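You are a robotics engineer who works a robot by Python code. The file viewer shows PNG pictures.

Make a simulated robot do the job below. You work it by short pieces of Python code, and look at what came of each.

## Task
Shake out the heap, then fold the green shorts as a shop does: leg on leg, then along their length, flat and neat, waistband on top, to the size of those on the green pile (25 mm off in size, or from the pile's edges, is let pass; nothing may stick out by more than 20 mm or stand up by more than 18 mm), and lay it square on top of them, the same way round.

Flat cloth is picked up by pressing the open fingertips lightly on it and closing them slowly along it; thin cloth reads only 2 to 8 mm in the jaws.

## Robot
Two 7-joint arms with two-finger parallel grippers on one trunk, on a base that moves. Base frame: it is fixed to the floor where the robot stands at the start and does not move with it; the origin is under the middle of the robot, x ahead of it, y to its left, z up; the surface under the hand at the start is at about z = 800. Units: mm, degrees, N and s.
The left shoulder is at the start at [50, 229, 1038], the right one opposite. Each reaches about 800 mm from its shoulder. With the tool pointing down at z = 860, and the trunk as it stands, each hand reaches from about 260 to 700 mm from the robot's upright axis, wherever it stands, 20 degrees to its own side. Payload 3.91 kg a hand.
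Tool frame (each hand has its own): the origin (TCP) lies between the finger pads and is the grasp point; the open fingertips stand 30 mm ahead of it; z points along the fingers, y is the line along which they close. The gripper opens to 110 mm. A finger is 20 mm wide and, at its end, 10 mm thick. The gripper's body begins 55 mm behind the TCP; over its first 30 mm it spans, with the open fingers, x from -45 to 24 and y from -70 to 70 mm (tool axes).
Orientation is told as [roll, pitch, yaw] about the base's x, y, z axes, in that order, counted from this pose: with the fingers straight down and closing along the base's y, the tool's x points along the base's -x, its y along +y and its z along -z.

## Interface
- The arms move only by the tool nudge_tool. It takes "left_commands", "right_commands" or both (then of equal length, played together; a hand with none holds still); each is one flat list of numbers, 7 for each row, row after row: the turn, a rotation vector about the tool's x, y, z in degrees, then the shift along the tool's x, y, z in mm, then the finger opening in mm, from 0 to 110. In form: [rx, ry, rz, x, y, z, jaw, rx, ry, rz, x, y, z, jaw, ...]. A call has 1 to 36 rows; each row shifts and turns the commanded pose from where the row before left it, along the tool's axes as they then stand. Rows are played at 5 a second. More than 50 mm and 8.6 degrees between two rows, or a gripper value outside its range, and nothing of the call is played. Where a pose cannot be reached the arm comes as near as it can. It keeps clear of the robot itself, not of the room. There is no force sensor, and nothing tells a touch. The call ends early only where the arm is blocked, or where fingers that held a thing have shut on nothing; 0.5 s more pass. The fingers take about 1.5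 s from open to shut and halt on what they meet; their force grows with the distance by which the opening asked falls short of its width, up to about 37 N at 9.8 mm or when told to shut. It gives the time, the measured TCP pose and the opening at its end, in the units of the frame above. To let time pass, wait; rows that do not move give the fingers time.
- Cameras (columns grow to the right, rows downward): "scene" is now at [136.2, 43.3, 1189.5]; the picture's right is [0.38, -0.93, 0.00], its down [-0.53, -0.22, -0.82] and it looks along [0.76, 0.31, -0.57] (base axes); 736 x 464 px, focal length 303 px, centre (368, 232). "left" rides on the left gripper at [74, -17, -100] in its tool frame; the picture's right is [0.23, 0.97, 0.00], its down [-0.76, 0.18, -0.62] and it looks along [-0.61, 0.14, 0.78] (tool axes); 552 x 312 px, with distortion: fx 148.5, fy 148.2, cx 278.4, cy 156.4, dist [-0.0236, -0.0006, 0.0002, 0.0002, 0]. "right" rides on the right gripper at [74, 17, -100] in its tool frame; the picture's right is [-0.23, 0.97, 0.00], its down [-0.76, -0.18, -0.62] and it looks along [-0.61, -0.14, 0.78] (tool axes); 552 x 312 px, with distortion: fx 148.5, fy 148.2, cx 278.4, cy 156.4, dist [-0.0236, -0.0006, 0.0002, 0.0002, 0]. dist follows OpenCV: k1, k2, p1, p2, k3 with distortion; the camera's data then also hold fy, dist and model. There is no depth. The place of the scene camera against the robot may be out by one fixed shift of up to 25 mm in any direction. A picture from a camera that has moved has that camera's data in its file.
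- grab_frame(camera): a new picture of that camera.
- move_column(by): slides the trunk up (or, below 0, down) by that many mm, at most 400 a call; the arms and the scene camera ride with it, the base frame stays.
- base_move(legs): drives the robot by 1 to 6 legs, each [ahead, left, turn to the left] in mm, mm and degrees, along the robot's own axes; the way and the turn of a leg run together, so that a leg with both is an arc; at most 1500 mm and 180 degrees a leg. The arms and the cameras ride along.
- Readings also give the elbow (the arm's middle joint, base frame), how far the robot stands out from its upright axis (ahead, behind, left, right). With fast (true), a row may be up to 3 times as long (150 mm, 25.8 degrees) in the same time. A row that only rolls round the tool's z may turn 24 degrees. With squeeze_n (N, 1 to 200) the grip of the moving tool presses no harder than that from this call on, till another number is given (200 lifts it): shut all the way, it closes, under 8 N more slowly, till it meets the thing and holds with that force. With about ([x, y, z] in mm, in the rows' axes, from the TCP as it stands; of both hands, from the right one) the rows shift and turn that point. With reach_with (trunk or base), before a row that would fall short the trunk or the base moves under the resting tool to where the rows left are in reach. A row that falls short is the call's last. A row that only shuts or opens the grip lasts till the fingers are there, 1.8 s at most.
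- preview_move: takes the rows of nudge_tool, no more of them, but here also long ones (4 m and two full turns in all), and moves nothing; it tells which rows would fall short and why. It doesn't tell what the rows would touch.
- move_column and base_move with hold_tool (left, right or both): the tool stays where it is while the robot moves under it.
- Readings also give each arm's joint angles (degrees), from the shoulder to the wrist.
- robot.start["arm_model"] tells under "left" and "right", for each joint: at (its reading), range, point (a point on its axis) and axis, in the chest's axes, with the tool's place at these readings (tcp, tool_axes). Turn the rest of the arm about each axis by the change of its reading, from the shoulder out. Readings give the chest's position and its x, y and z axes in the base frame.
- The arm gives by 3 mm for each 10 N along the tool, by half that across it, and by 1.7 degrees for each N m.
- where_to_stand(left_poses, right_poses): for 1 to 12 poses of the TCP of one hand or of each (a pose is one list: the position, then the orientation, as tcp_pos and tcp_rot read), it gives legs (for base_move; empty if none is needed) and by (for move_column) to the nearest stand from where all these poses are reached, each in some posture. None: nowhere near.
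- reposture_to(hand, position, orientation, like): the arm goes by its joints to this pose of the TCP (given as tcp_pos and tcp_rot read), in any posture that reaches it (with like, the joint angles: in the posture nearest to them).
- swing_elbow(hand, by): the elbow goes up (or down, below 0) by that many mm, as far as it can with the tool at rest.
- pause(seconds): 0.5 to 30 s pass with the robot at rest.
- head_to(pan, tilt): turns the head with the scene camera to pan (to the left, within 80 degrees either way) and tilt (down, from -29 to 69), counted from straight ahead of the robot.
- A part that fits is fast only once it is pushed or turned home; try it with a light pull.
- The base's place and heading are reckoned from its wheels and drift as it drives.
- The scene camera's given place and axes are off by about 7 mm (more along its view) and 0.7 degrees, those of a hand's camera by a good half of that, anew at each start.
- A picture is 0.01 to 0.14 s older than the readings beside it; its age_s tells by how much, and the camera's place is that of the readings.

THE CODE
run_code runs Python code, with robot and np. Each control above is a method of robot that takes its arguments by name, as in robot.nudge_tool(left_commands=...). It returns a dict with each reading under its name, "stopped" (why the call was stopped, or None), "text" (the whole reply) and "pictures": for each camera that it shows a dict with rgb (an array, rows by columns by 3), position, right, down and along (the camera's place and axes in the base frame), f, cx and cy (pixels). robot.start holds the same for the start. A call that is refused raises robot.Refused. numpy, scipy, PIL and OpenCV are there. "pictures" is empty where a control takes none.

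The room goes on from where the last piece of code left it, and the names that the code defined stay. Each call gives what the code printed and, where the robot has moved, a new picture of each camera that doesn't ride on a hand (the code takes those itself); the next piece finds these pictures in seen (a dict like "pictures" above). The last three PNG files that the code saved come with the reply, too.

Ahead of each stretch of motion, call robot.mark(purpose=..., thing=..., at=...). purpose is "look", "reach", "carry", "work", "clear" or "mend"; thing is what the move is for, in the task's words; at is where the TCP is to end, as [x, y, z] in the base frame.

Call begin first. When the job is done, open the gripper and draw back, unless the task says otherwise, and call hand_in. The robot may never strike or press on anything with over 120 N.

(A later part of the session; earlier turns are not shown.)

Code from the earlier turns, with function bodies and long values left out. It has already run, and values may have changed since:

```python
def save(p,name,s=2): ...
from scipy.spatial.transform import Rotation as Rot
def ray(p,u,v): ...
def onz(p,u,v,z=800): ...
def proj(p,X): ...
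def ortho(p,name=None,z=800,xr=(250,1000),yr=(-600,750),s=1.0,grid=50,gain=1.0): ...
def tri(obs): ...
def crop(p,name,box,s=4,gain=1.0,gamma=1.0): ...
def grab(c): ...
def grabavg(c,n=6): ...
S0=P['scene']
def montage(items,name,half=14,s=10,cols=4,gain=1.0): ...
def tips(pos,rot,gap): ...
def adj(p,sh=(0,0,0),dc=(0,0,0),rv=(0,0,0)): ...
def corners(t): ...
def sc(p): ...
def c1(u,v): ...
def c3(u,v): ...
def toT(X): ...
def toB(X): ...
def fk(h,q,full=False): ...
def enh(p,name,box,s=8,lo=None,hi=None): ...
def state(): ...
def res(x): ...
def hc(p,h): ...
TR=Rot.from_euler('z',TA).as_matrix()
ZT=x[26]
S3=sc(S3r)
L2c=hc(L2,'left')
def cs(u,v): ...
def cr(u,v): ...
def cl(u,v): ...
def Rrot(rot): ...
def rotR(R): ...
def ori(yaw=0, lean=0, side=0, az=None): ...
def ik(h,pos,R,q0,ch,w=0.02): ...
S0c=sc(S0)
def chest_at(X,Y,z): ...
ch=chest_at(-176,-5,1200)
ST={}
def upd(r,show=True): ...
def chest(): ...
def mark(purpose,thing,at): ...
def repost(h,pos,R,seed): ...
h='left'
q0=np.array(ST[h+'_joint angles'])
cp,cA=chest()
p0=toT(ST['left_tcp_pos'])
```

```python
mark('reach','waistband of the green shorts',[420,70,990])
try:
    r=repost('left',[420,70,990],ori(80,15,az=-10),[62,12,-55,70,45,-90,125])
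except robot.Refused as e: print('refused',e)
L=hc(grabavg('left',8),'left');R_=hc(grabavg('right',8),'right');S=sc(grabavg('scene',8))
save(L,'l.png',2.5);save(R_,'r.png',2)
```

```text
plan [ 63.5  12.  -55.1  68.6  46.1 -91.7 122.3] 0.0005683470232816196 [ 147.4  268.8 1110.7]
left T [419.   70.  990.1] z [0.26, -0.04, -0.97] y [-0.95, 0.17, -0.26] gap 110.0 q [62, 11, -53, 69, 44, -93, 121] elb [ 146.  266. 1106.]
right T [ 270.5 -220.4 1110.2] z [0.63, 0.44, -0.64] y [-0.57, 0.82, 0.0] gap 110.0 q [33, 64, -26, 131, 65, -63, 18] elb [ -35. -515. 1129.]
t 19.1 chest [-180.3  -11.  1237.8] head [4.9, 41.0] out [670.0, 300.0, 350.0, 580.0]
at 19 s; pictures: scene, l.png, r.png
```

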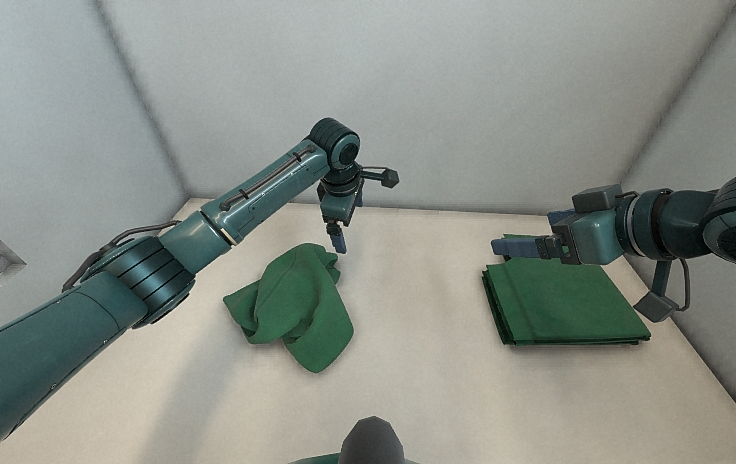

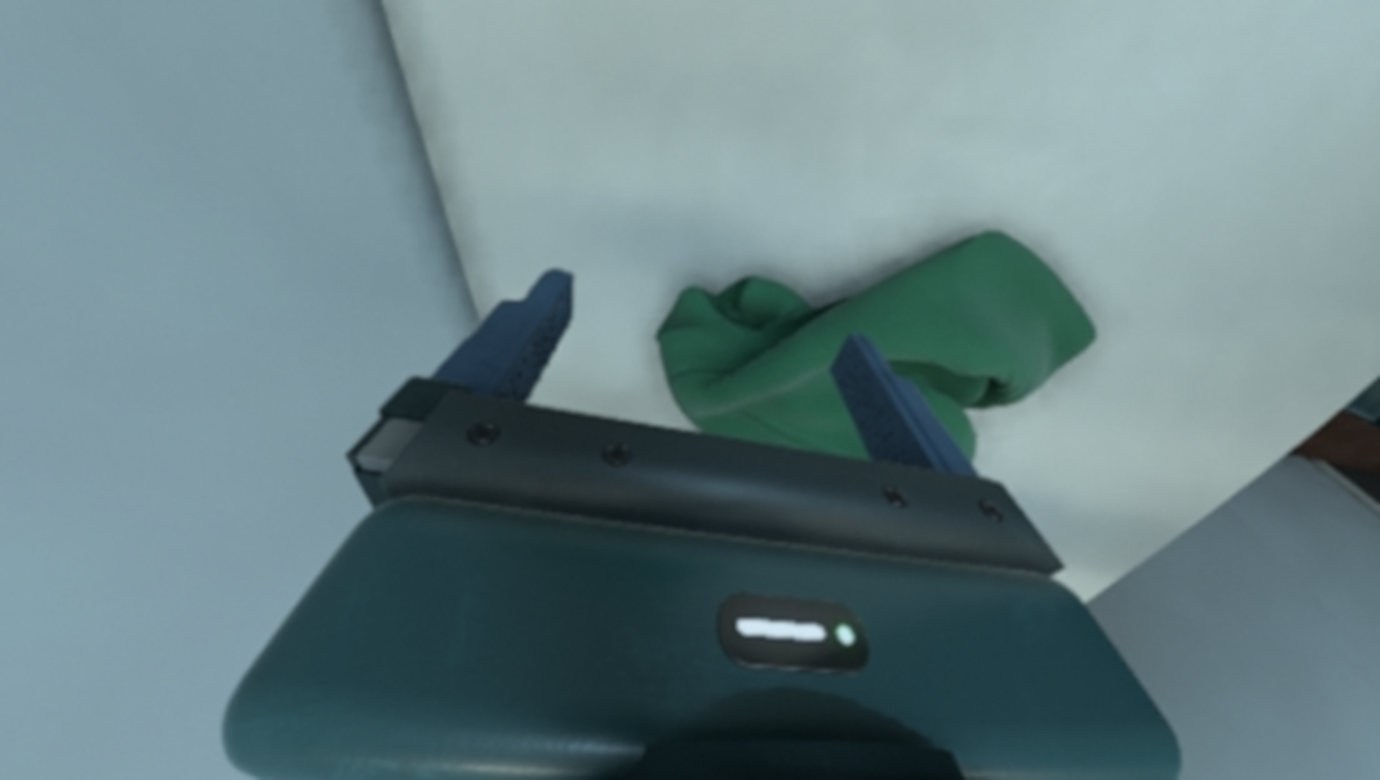

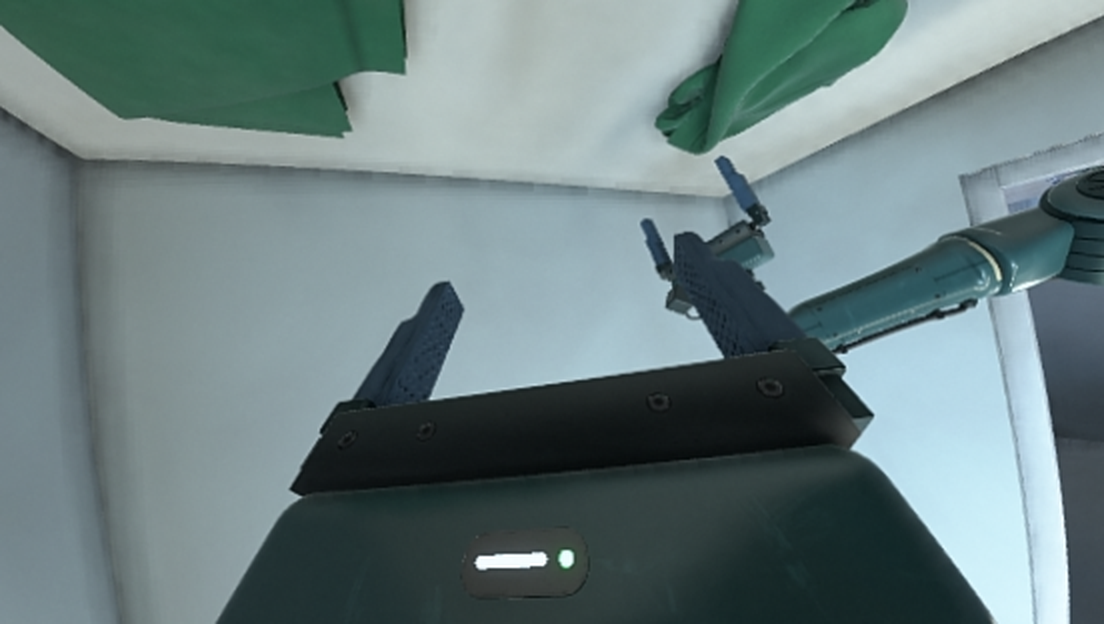

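```python
L=hc(grabavg('left',16),'left');R_=hc(grabavg('right',16),'right');S=sc(grabavg('scene',16))
enh(L,'c1.png',(250,95,370,185),s=11)
enh(R_,'c2.png',(315,0,415,85),s=11)
enh(S,'c3.png',(280,230,360,310),s=12)
```

```text
at 19 s; pictures: c1.png, c2.png, c3.png
```

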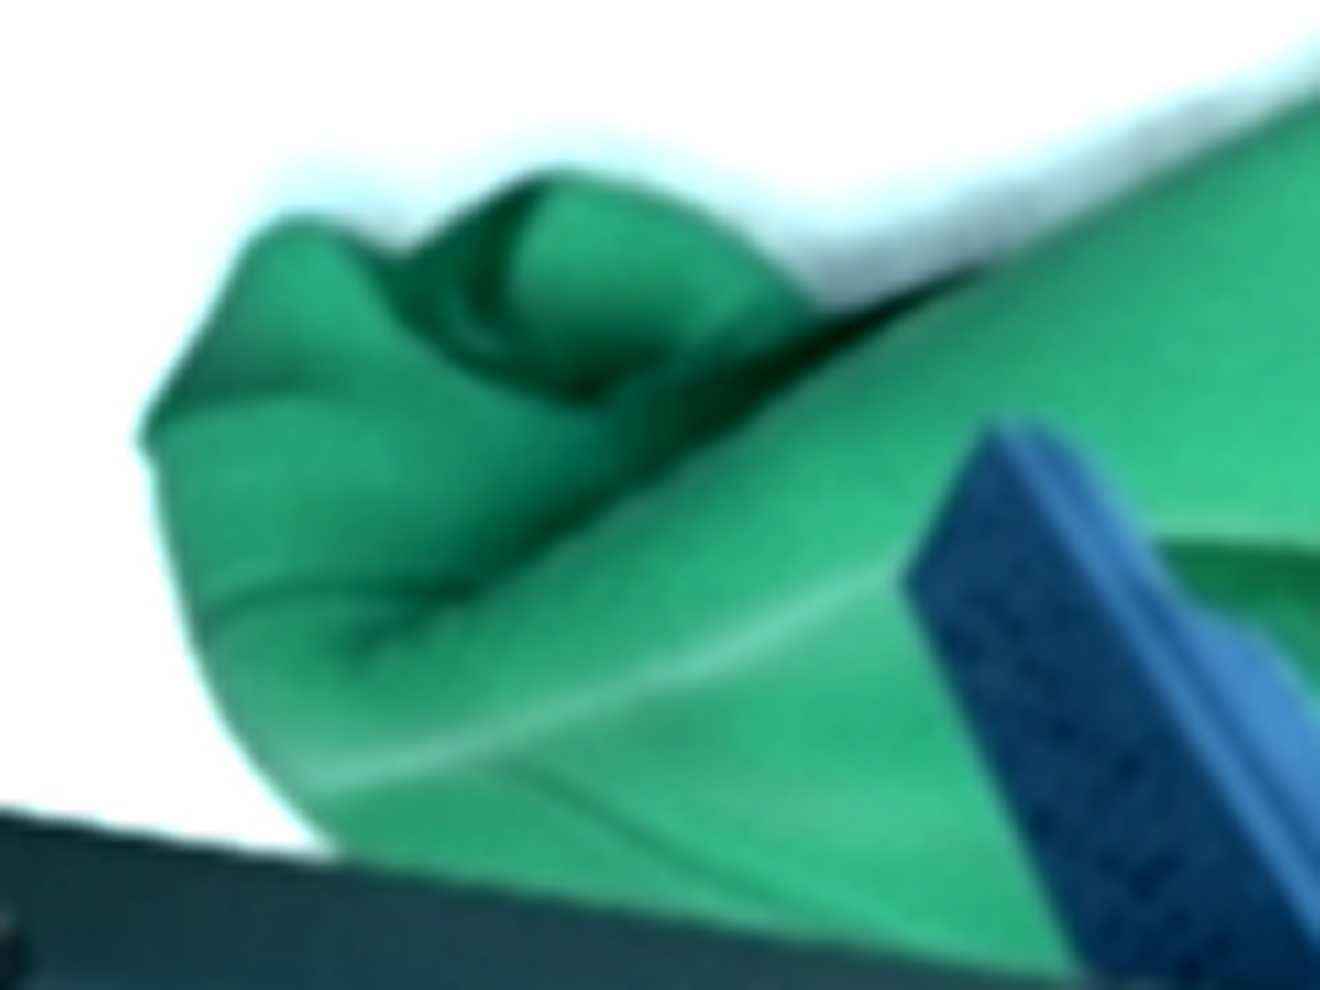

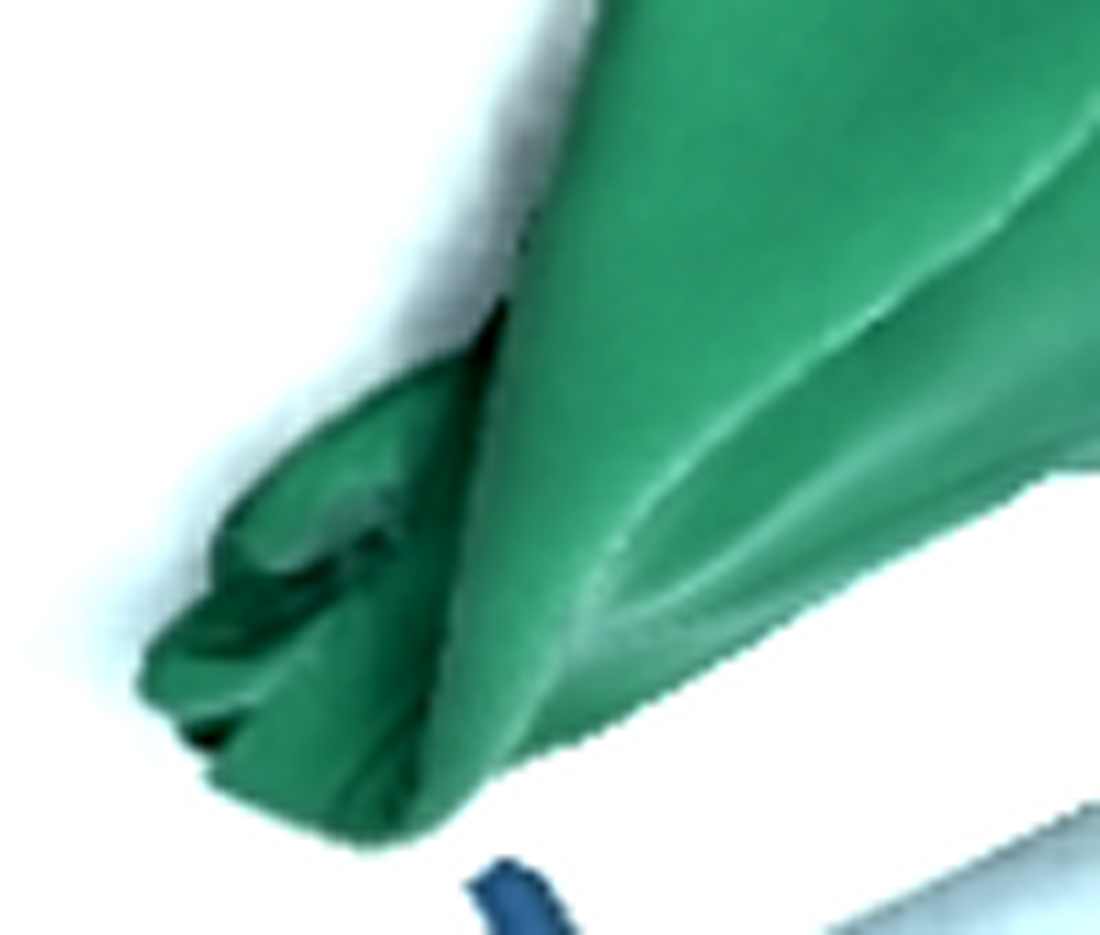

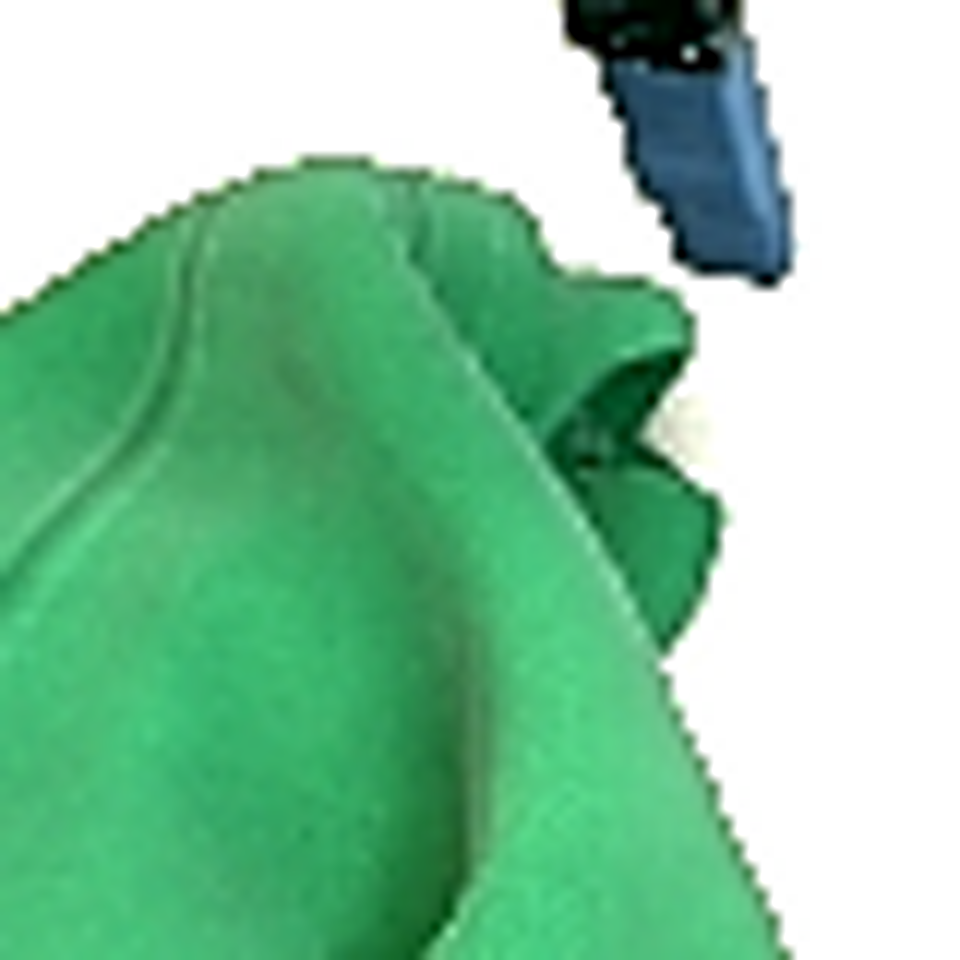

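```python
def CP(p,box,s): return lambda u,v:(p,box[0]+u/s-.5,box[1]+v/s-.5)
cl=CP(L,(250,95),11);cr=CP(R_,(315,0),11);cs=CP(S,(280,230),12)
for n,o in dict(bump1=[cl(305,215),cr(140,680),cs(692,330)],bump2=[cl(550,172),cr(215,555),cs(722,515)],edge=[cl(142,435),cr(205,775),cs(550,260)],seamfar=[cl(205,620),cr(335,820),cs(415,185)],seamnear=[cl(480,590),cr(430,715)]).items():
    X,e=tri(o);print(n,toT(X),e)
print(toT(onz(S,189,197.5,ZT)),toT(onz(S,594,216.5,ZT)))
from scipy.spatial.transform import Slerp
from scipy.interpolate import PchipInterpolator,CubicSpline
def cur(h): return toT(ST[h+'_tcp_pos']),Rrot(ST[h+'_tcp_rot'])
JAW={'left':110,'right':110}
def path(h,wps,n=None,v=38,w=7.0,ease=True):
    # wps: (pos in table frame, R or None, jaw or None); smooth path; returns list of (pos,R,jaw)
    p0,R0=cur(h);P=[p0];Rs=[R0];J=[JAW[h]]
    for p,R,j in wps:
        P.append(P[-1] if p is None else np.array(p,float));Rs.append(Rs[-1] if R is None else R);J.append(J[-1] if j is None else j)
    c=[max(np.linalg.norm(P[i+1]-P[i])/v,np.degrees(Rot.from_matrix(Rs[i].T@Rs[i+1]).magnitude())/w,0.3) for i in range(len(P)-1)]
    t=np.r_[0,np.cumsum(c)]
    if n is None: n=int(np.ceil(t[-1]*(1.25 if ease else 1.05)))+(1 if ease else 0)
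    s=np.arange(1,n+1)/n
    if ease:
        a=min(0.2,2.5/n); s=np.where(s<a,s*s/(2*a),np.where(s>1-a,1-a-(1-s)**2/(2*a),s-a/2))/(1-a)
    s=np.clip(s*t[-1],0,t[-1])
    return list(zip(PchipInterpolator(t,np.array(P))(s),Slerp(t,Rot.from_matrix(Rs))(s).as_matrix(),np.interp(s,t,J)))
def rows(h,pts):
    p,R=cur(h);p=toB(p);out=[]
    for q,Q,j in pts:
        q=toB(q);out+=list(np.degrees(Rot.from_matrix(R.T@Q).as_rotvec()))+list(R.T@(q-p))+[j];p,R=q,Q
    return [round(float(a),3) for a in out]
def play(L=None,R=None,dry=False,show=True,**kw):
    if L and R:
        n=max(len(L),len(R));L=L+[L[-1]]*(n-len(L));R=R+[R[-1]]*(n-len(R))
    a={}
    if L:a['left_commands']=rows('left',L)
    if R:a['right_commands']=rows('right',R)
    if dry:
        print(len(L or R),'rows:',robot.preview_move(**a)['text']);return
    r=robot.nudge_tool(**a,**kw)
    if L:JAW['left']=L[-1][2]
    if R:JAW['right']=R[-1][2]
    return upd(r,show)
def look(n=6):
    global L,R_,S
    L=hc(grabavg('left',n),'left');R_=hc(grabavg('right',n),'right');S=sc(grabavg('scene',n))
```

```text
bump1 [463.4 103.4 830.5] [4.2 3.2 4.2]
bump2 [422.8  91.7 824.5] [3.9 5.  5.5]
edge [482.3 141.4 839.6] [6.4 5.9 9.4]
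seamfar [461.7 161.3 869.7] [5.9 5.7 2.2]
seamnear [416.8 144.8 870.7] [4.9 4.9]
[711.9 637.6 801.5] [ 721.3 -637.3  801.5]
at 19 s; pictures: none, as the robot has not moved
```

```python
Rg=ori(88,12,az=-10)
pts=path('left',[([450,114,900],Rg,80),([456,118,844],Rg,78)])
play(L=pts,dry=True)
mark('reach','waistband of the green shorts',[456,118,844])
play(L=pts)
look(4);save(L,'l0.png',2)
p,R=cur('left')
play(L=[(p,R,j) for j in(66,54,42,30,18,6,0,0)])
look(4);save(L,'l.png',2);save(R_,'r.png',2)
```

```text
7 rows: every row is in reach
left T [456.  116.6 844.3] z [0.2, -0.04, -0.98] y [-0.98, 0.03, -0.21] gap 79.6 q [59, 4, -51, 34, 41, -70, 111] elb [ 139.  224. 1087.]
right T [ 270.5 -220.5 1110.2] z [0.63, 0.44, -0.64] y [-0.57, 0.82, 0.0] gap 110.0 q [33, 64, -26, 131, 65, -63, 18] elb [ -35. -515. 1129.]
t 21.0 chest [-180.4  -11.1 1237.8] head [4.9, 41.0] out [690.0, 300.0, 300.0, 580.0]
left T [456.4 117.3 843.9] z [0.2, -0.04, -0.98] y [-0.98, 0.03, -0.2] gap 8.6 q [59, 3, -51, 34, 41, -70, 111] elb [ 140.  223. 1088.]
right T [ 270.6 -220.4 1110.1] z [0.63, 0.44, -0.64] y [-0.57, 0.82, 0.0] gap 110.0 q [33, 64, -26, 131, 65, -63, 18] elb [ -35. -515. 1129.]
t 33.9 chest [-180.3  -11.  1237.8] head [4.9, 41.0] out [680.0, 300.0, 300.0, 580.0]
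at 34 s; pictures: scene, l0.png, l.png, r.png
```

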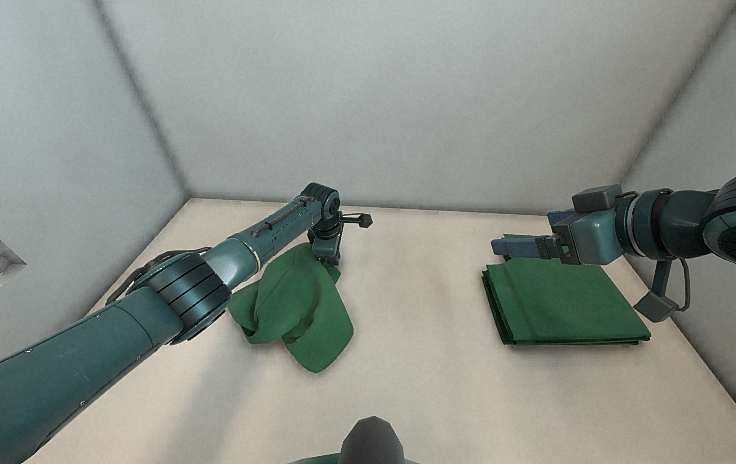

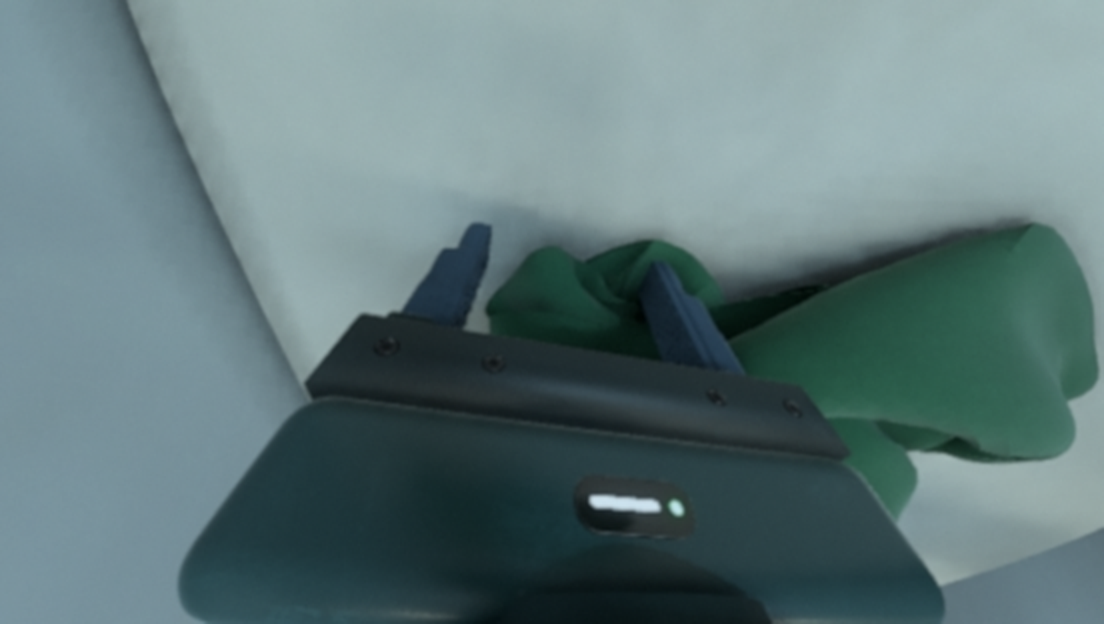

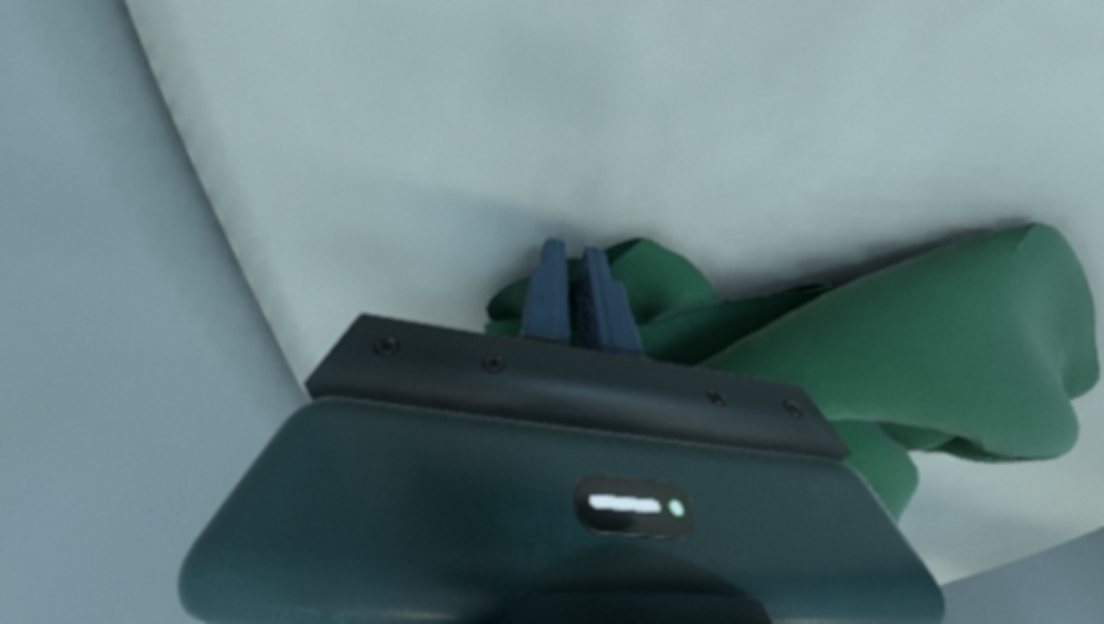

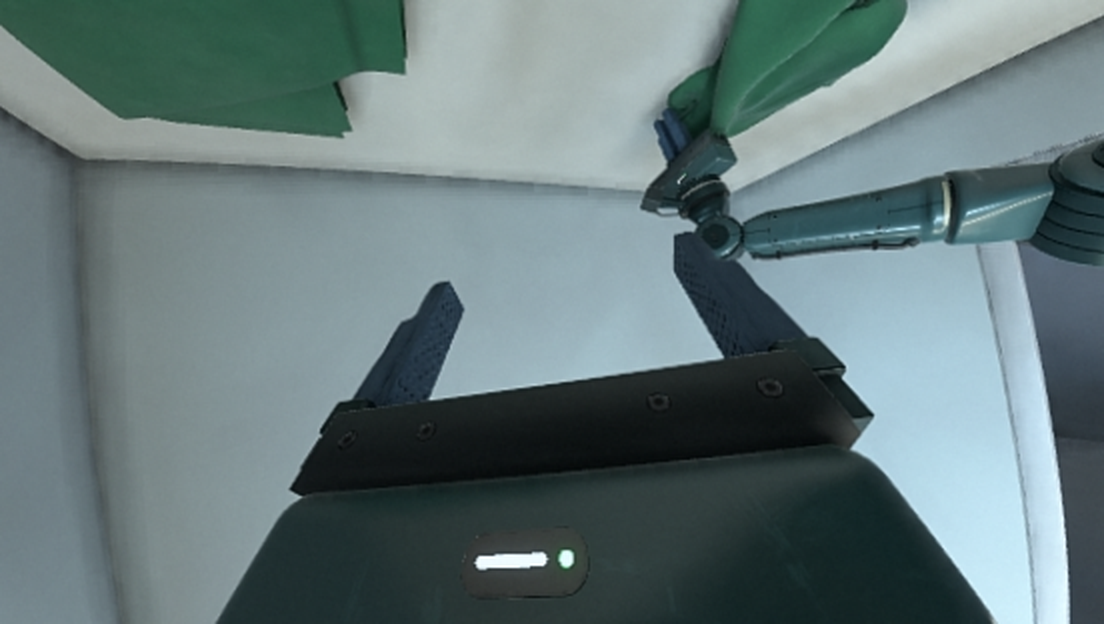

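```python
pts=path('left',[([440,115,980],ori(65,22,az=-10),0),([390,110,1200],ori(20,45,az=-15),0),([350,100,1430],ori(-20,70),0)],v=42)
play(L=pts,dry=True)
mark('carry','green shorts (lift to shake out)',[350,100,1430])
play(L=pts)
r=upd(robot.head_to(pan=8,tilt=22),False)
look();save(S,'s.png',2);save(L,'l.png',2);save(R_,'r.png',2)
```

```text
23 rows: every row is in reach
left T [ 348.5  100.3 1429.8] z [0.89, -0.32, -0.34] y [0.34, 0.94, 0.0] gap 3.5 q [97, 32, -47, 104, 55, -85, 41] elb [ 134.  372. 1285.]
right T [ 270.8 -220.3 1110.1] z [0.63, 0.44, -0.64] y [-0.57, 0.82, 0.0] gap 110.0 q [33, 64, -26, 131, 65, -63, 18] elb [ -35. -515. 1130.]
t 39.0 chest [-179.9  -10.8 1239.1] head [4.9, 41.0] out [560.0, 300.0, 450.0, 580.0]
at 42 s; pictures: scene, s.png, l.png, r.png
```

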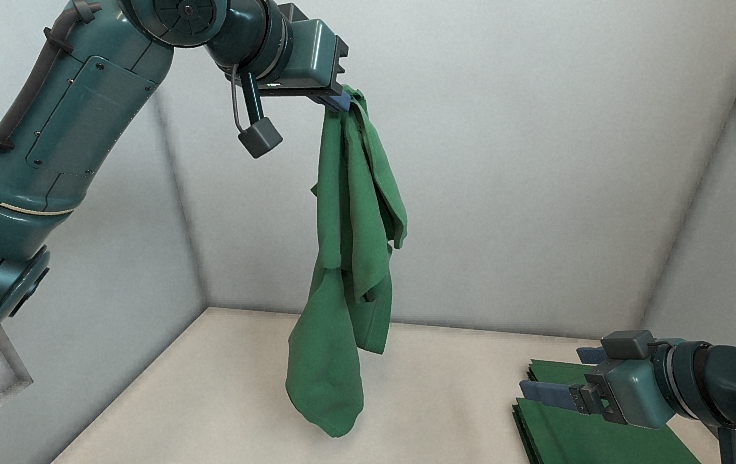

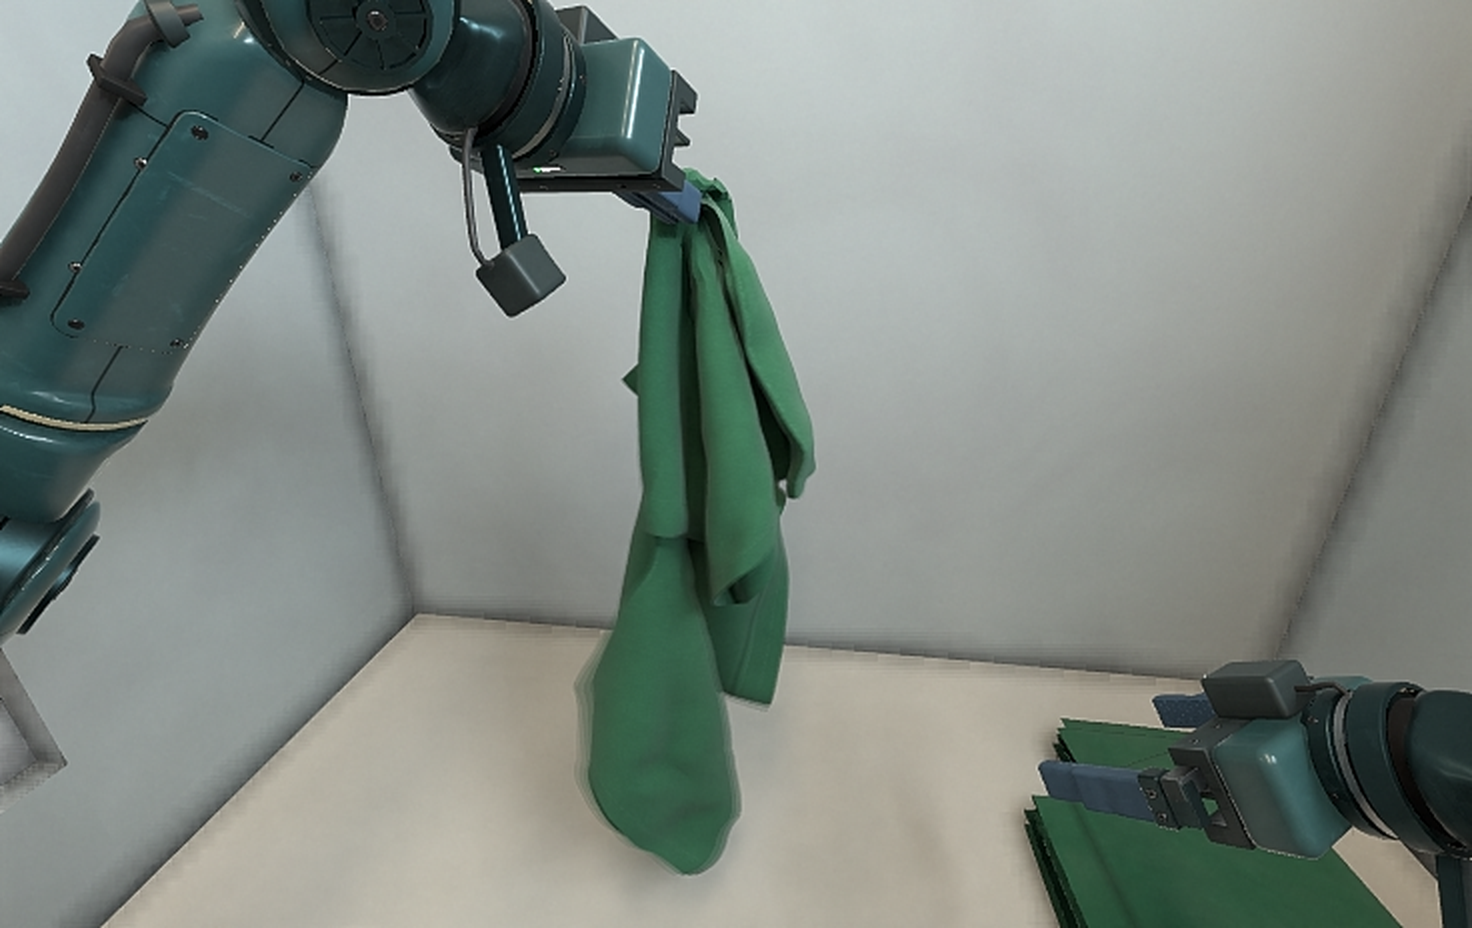

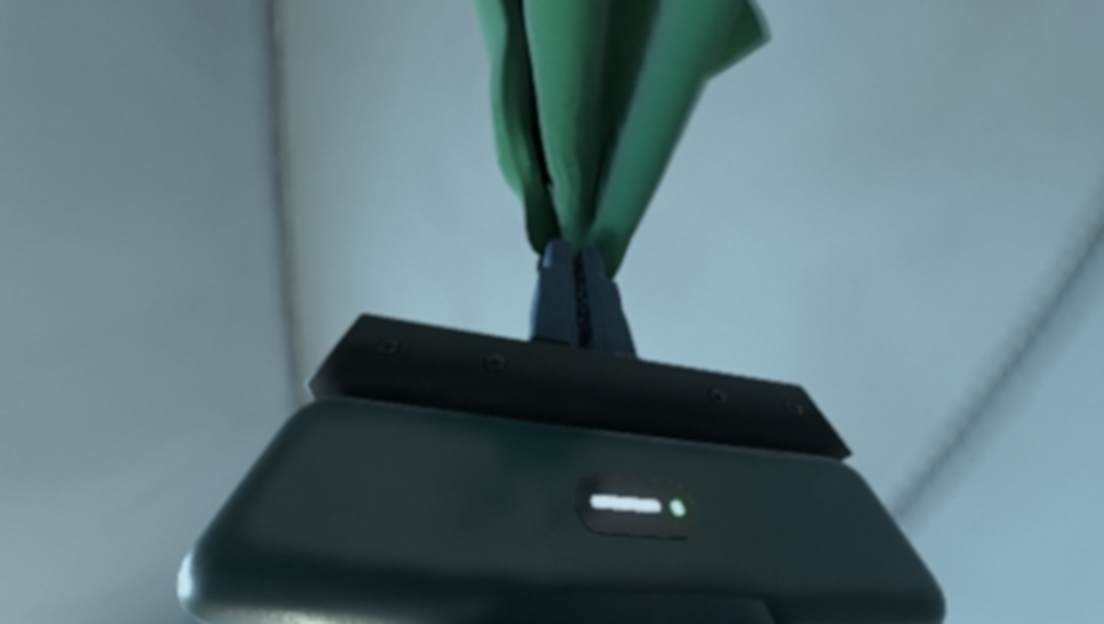

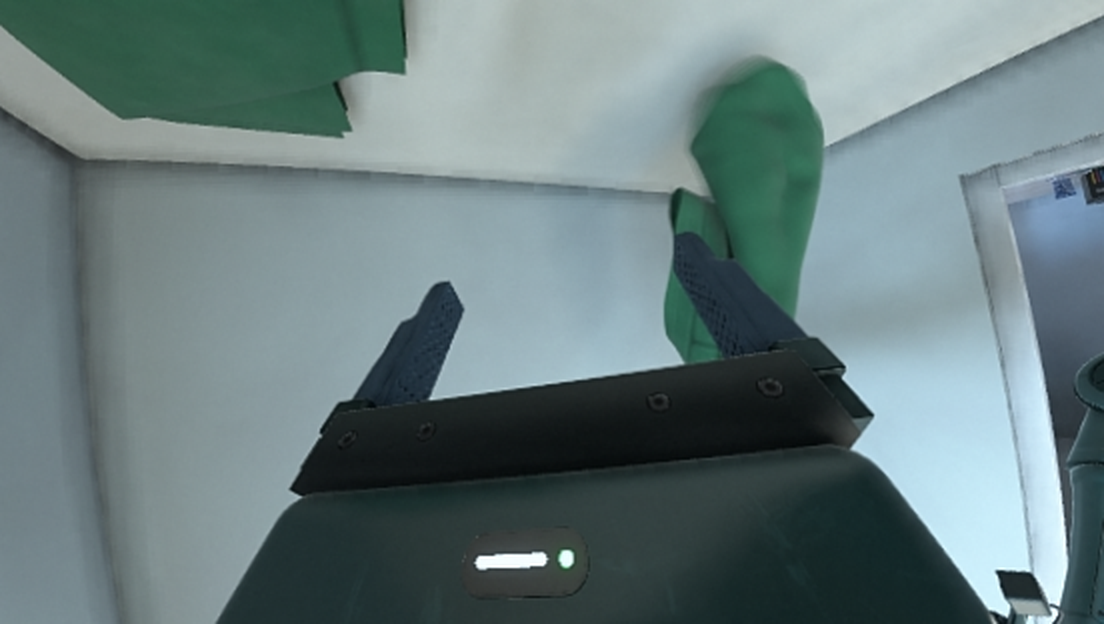

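```python
look(12)
enh(S,'c1.png',(290,70,430,270),s=7)
enh(S,'c2.png',(270,230,420,450),s=6)
enh(R_,'c3.png',(310,10,430,190),s=7)
```

```text
at 48 s; pictures: c1.png, c2.png, c3.png
```

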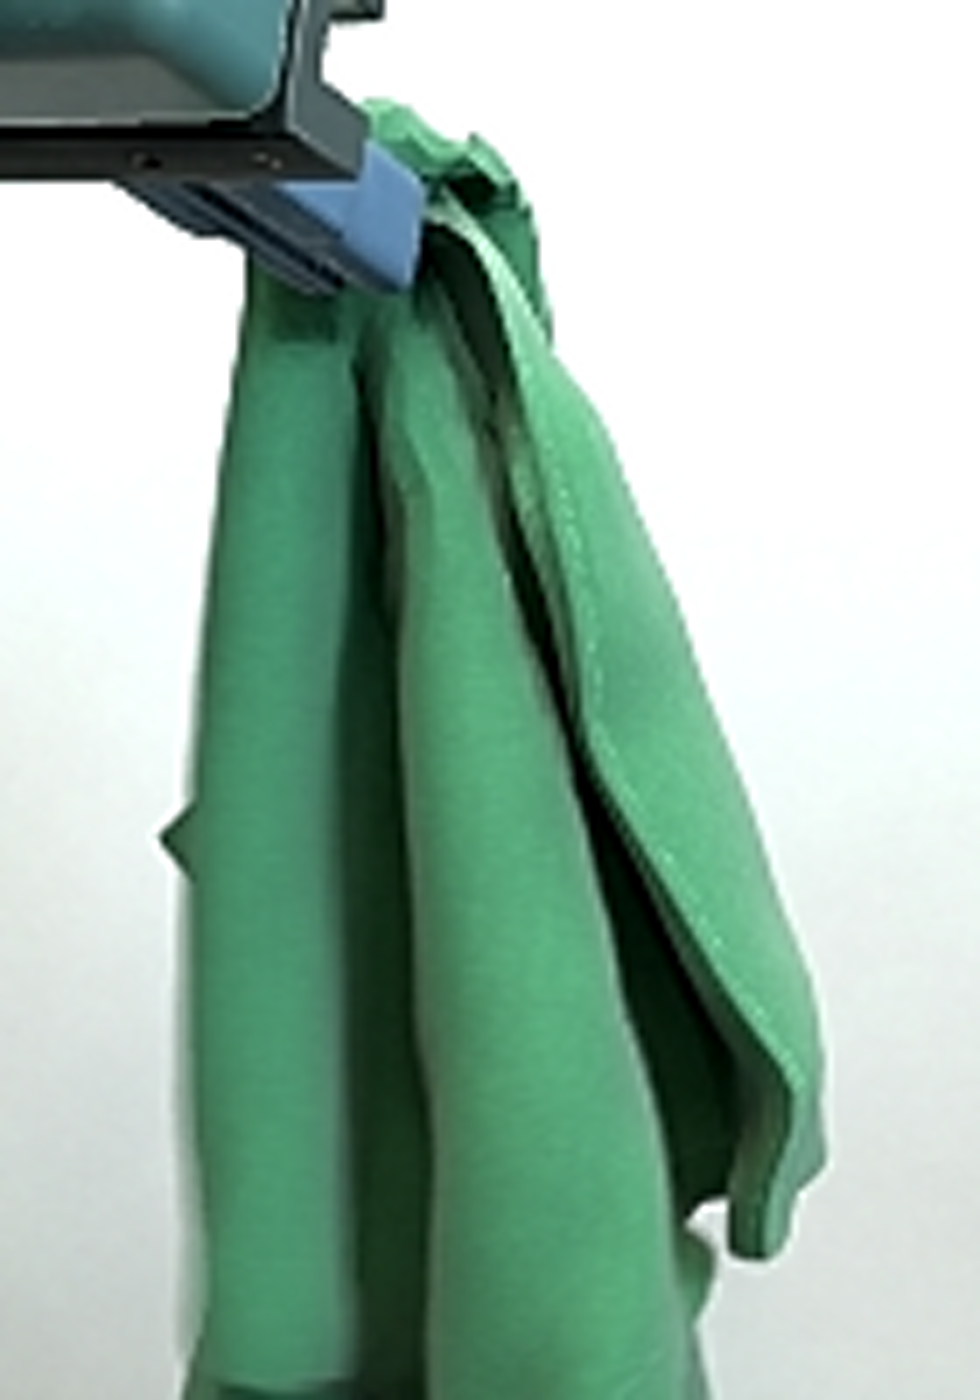

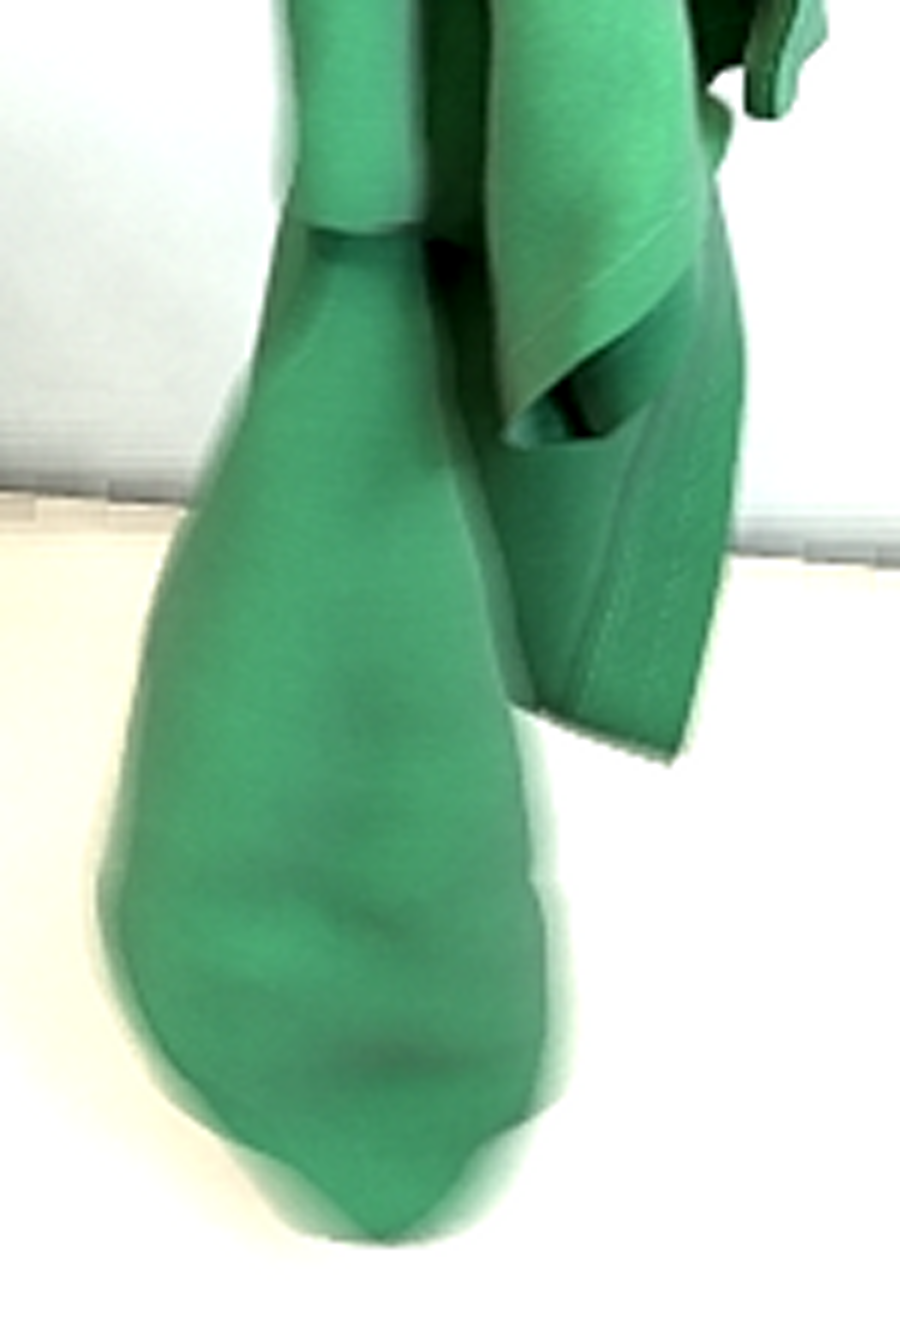

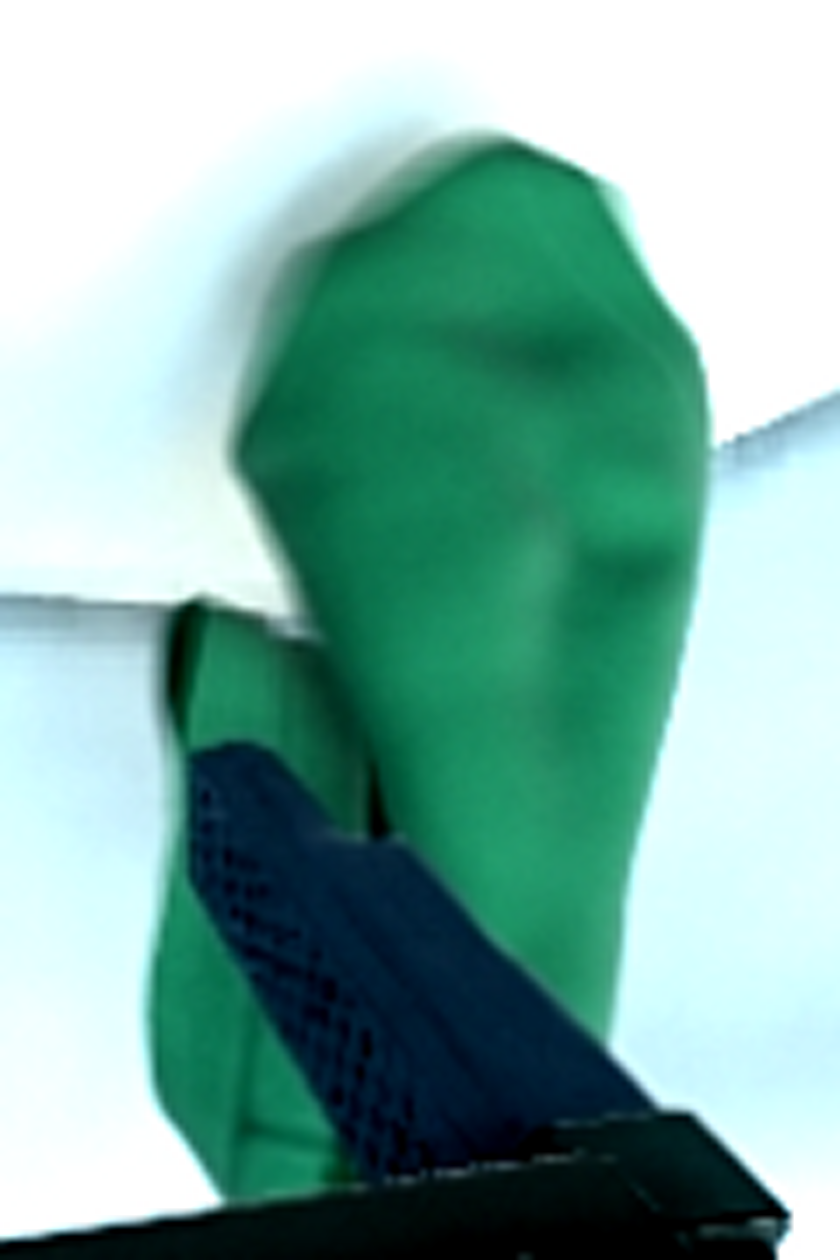

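```python
look(4)
enh(S,'c1.png',(335,260,415,370),s=10)
enh(R_,'c2.png',(320,80,380,190),s=10)
```

```text
at 50 s; pictures: c1.png, c2.png
```

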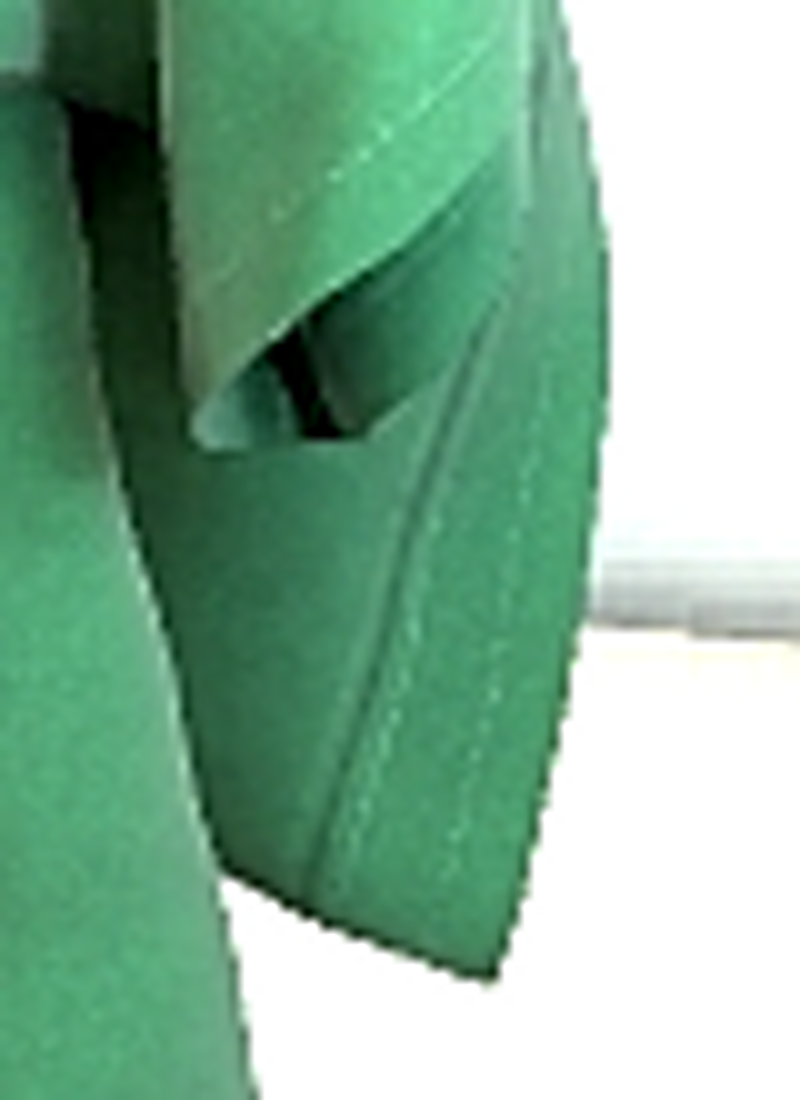

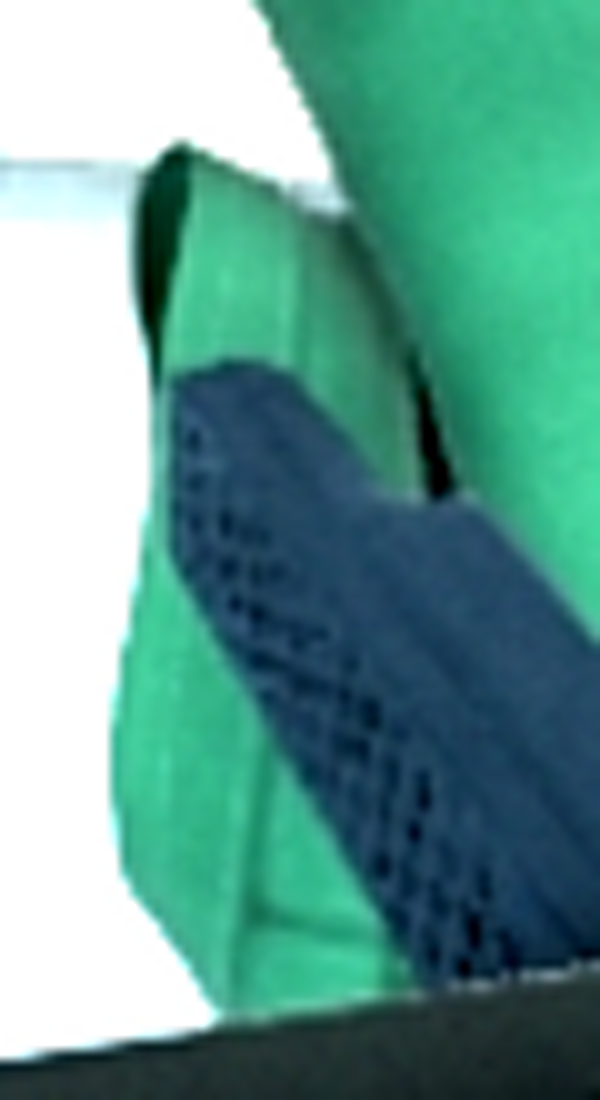

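```python
cs=CP(S,(335,260),10);cr=CP(R_,(320,80),10)
for n,o in dict(corner=[cs(495,982),cr(185,143)],seam=[cs(308,903),cr(303,212)],up=[cs(610,300),cr(110,750)]).items():
    X,e=tri(o);print(n,toT(X),e)
```

```text
corner [392.3  26.1 981.5] [0.4 0.4]
seam [390.1  61.  998.2] [0.4 0.4]
up [ 427.7    7.7 1116.6] [6.2 6.2]
at 50 s; pictures: none, as the robot has not moved
```

```python
Rg=ori(88,88)
pts=path('right',[([350,-150,1050],ori(65,75),80),([390,-55,1016],Rg,60)])
play(R=pts,dry=True)
mark('reach','waistband corner of the green shorts',[392,22,1014])
play(R=pts)
look(2);save(R_,'r.png',2.5);enh(S,'c1.png',(300,250,500,400),s=6)
```

```text
13 rows: every row is in reach
left T [ 348.6  100.  1429.6] z [0.89, -0.32, -0.34] y [0.34, 0.94, 0.0] gap 3.5 q [97, 32, -47, 104, 55, -85, 41] elb [ 134.  372. 1285.]
right T [ 389.8  -54.3 1016.8] z [0.04, 1.0, -0.03] y [-1.0, 0.04, -0.01] gap 60.8 q [43, 15, -29, 57, 117, -73, -88] elb [  90. -312. 1030.]
t 53.2 chest [-179.9  -10.9 1239.1] head [8.0, 22.0] out [620.0, 300.0, 450.0, 370.0]
at 54 s; pictures: scene, r.png, c1.png
```

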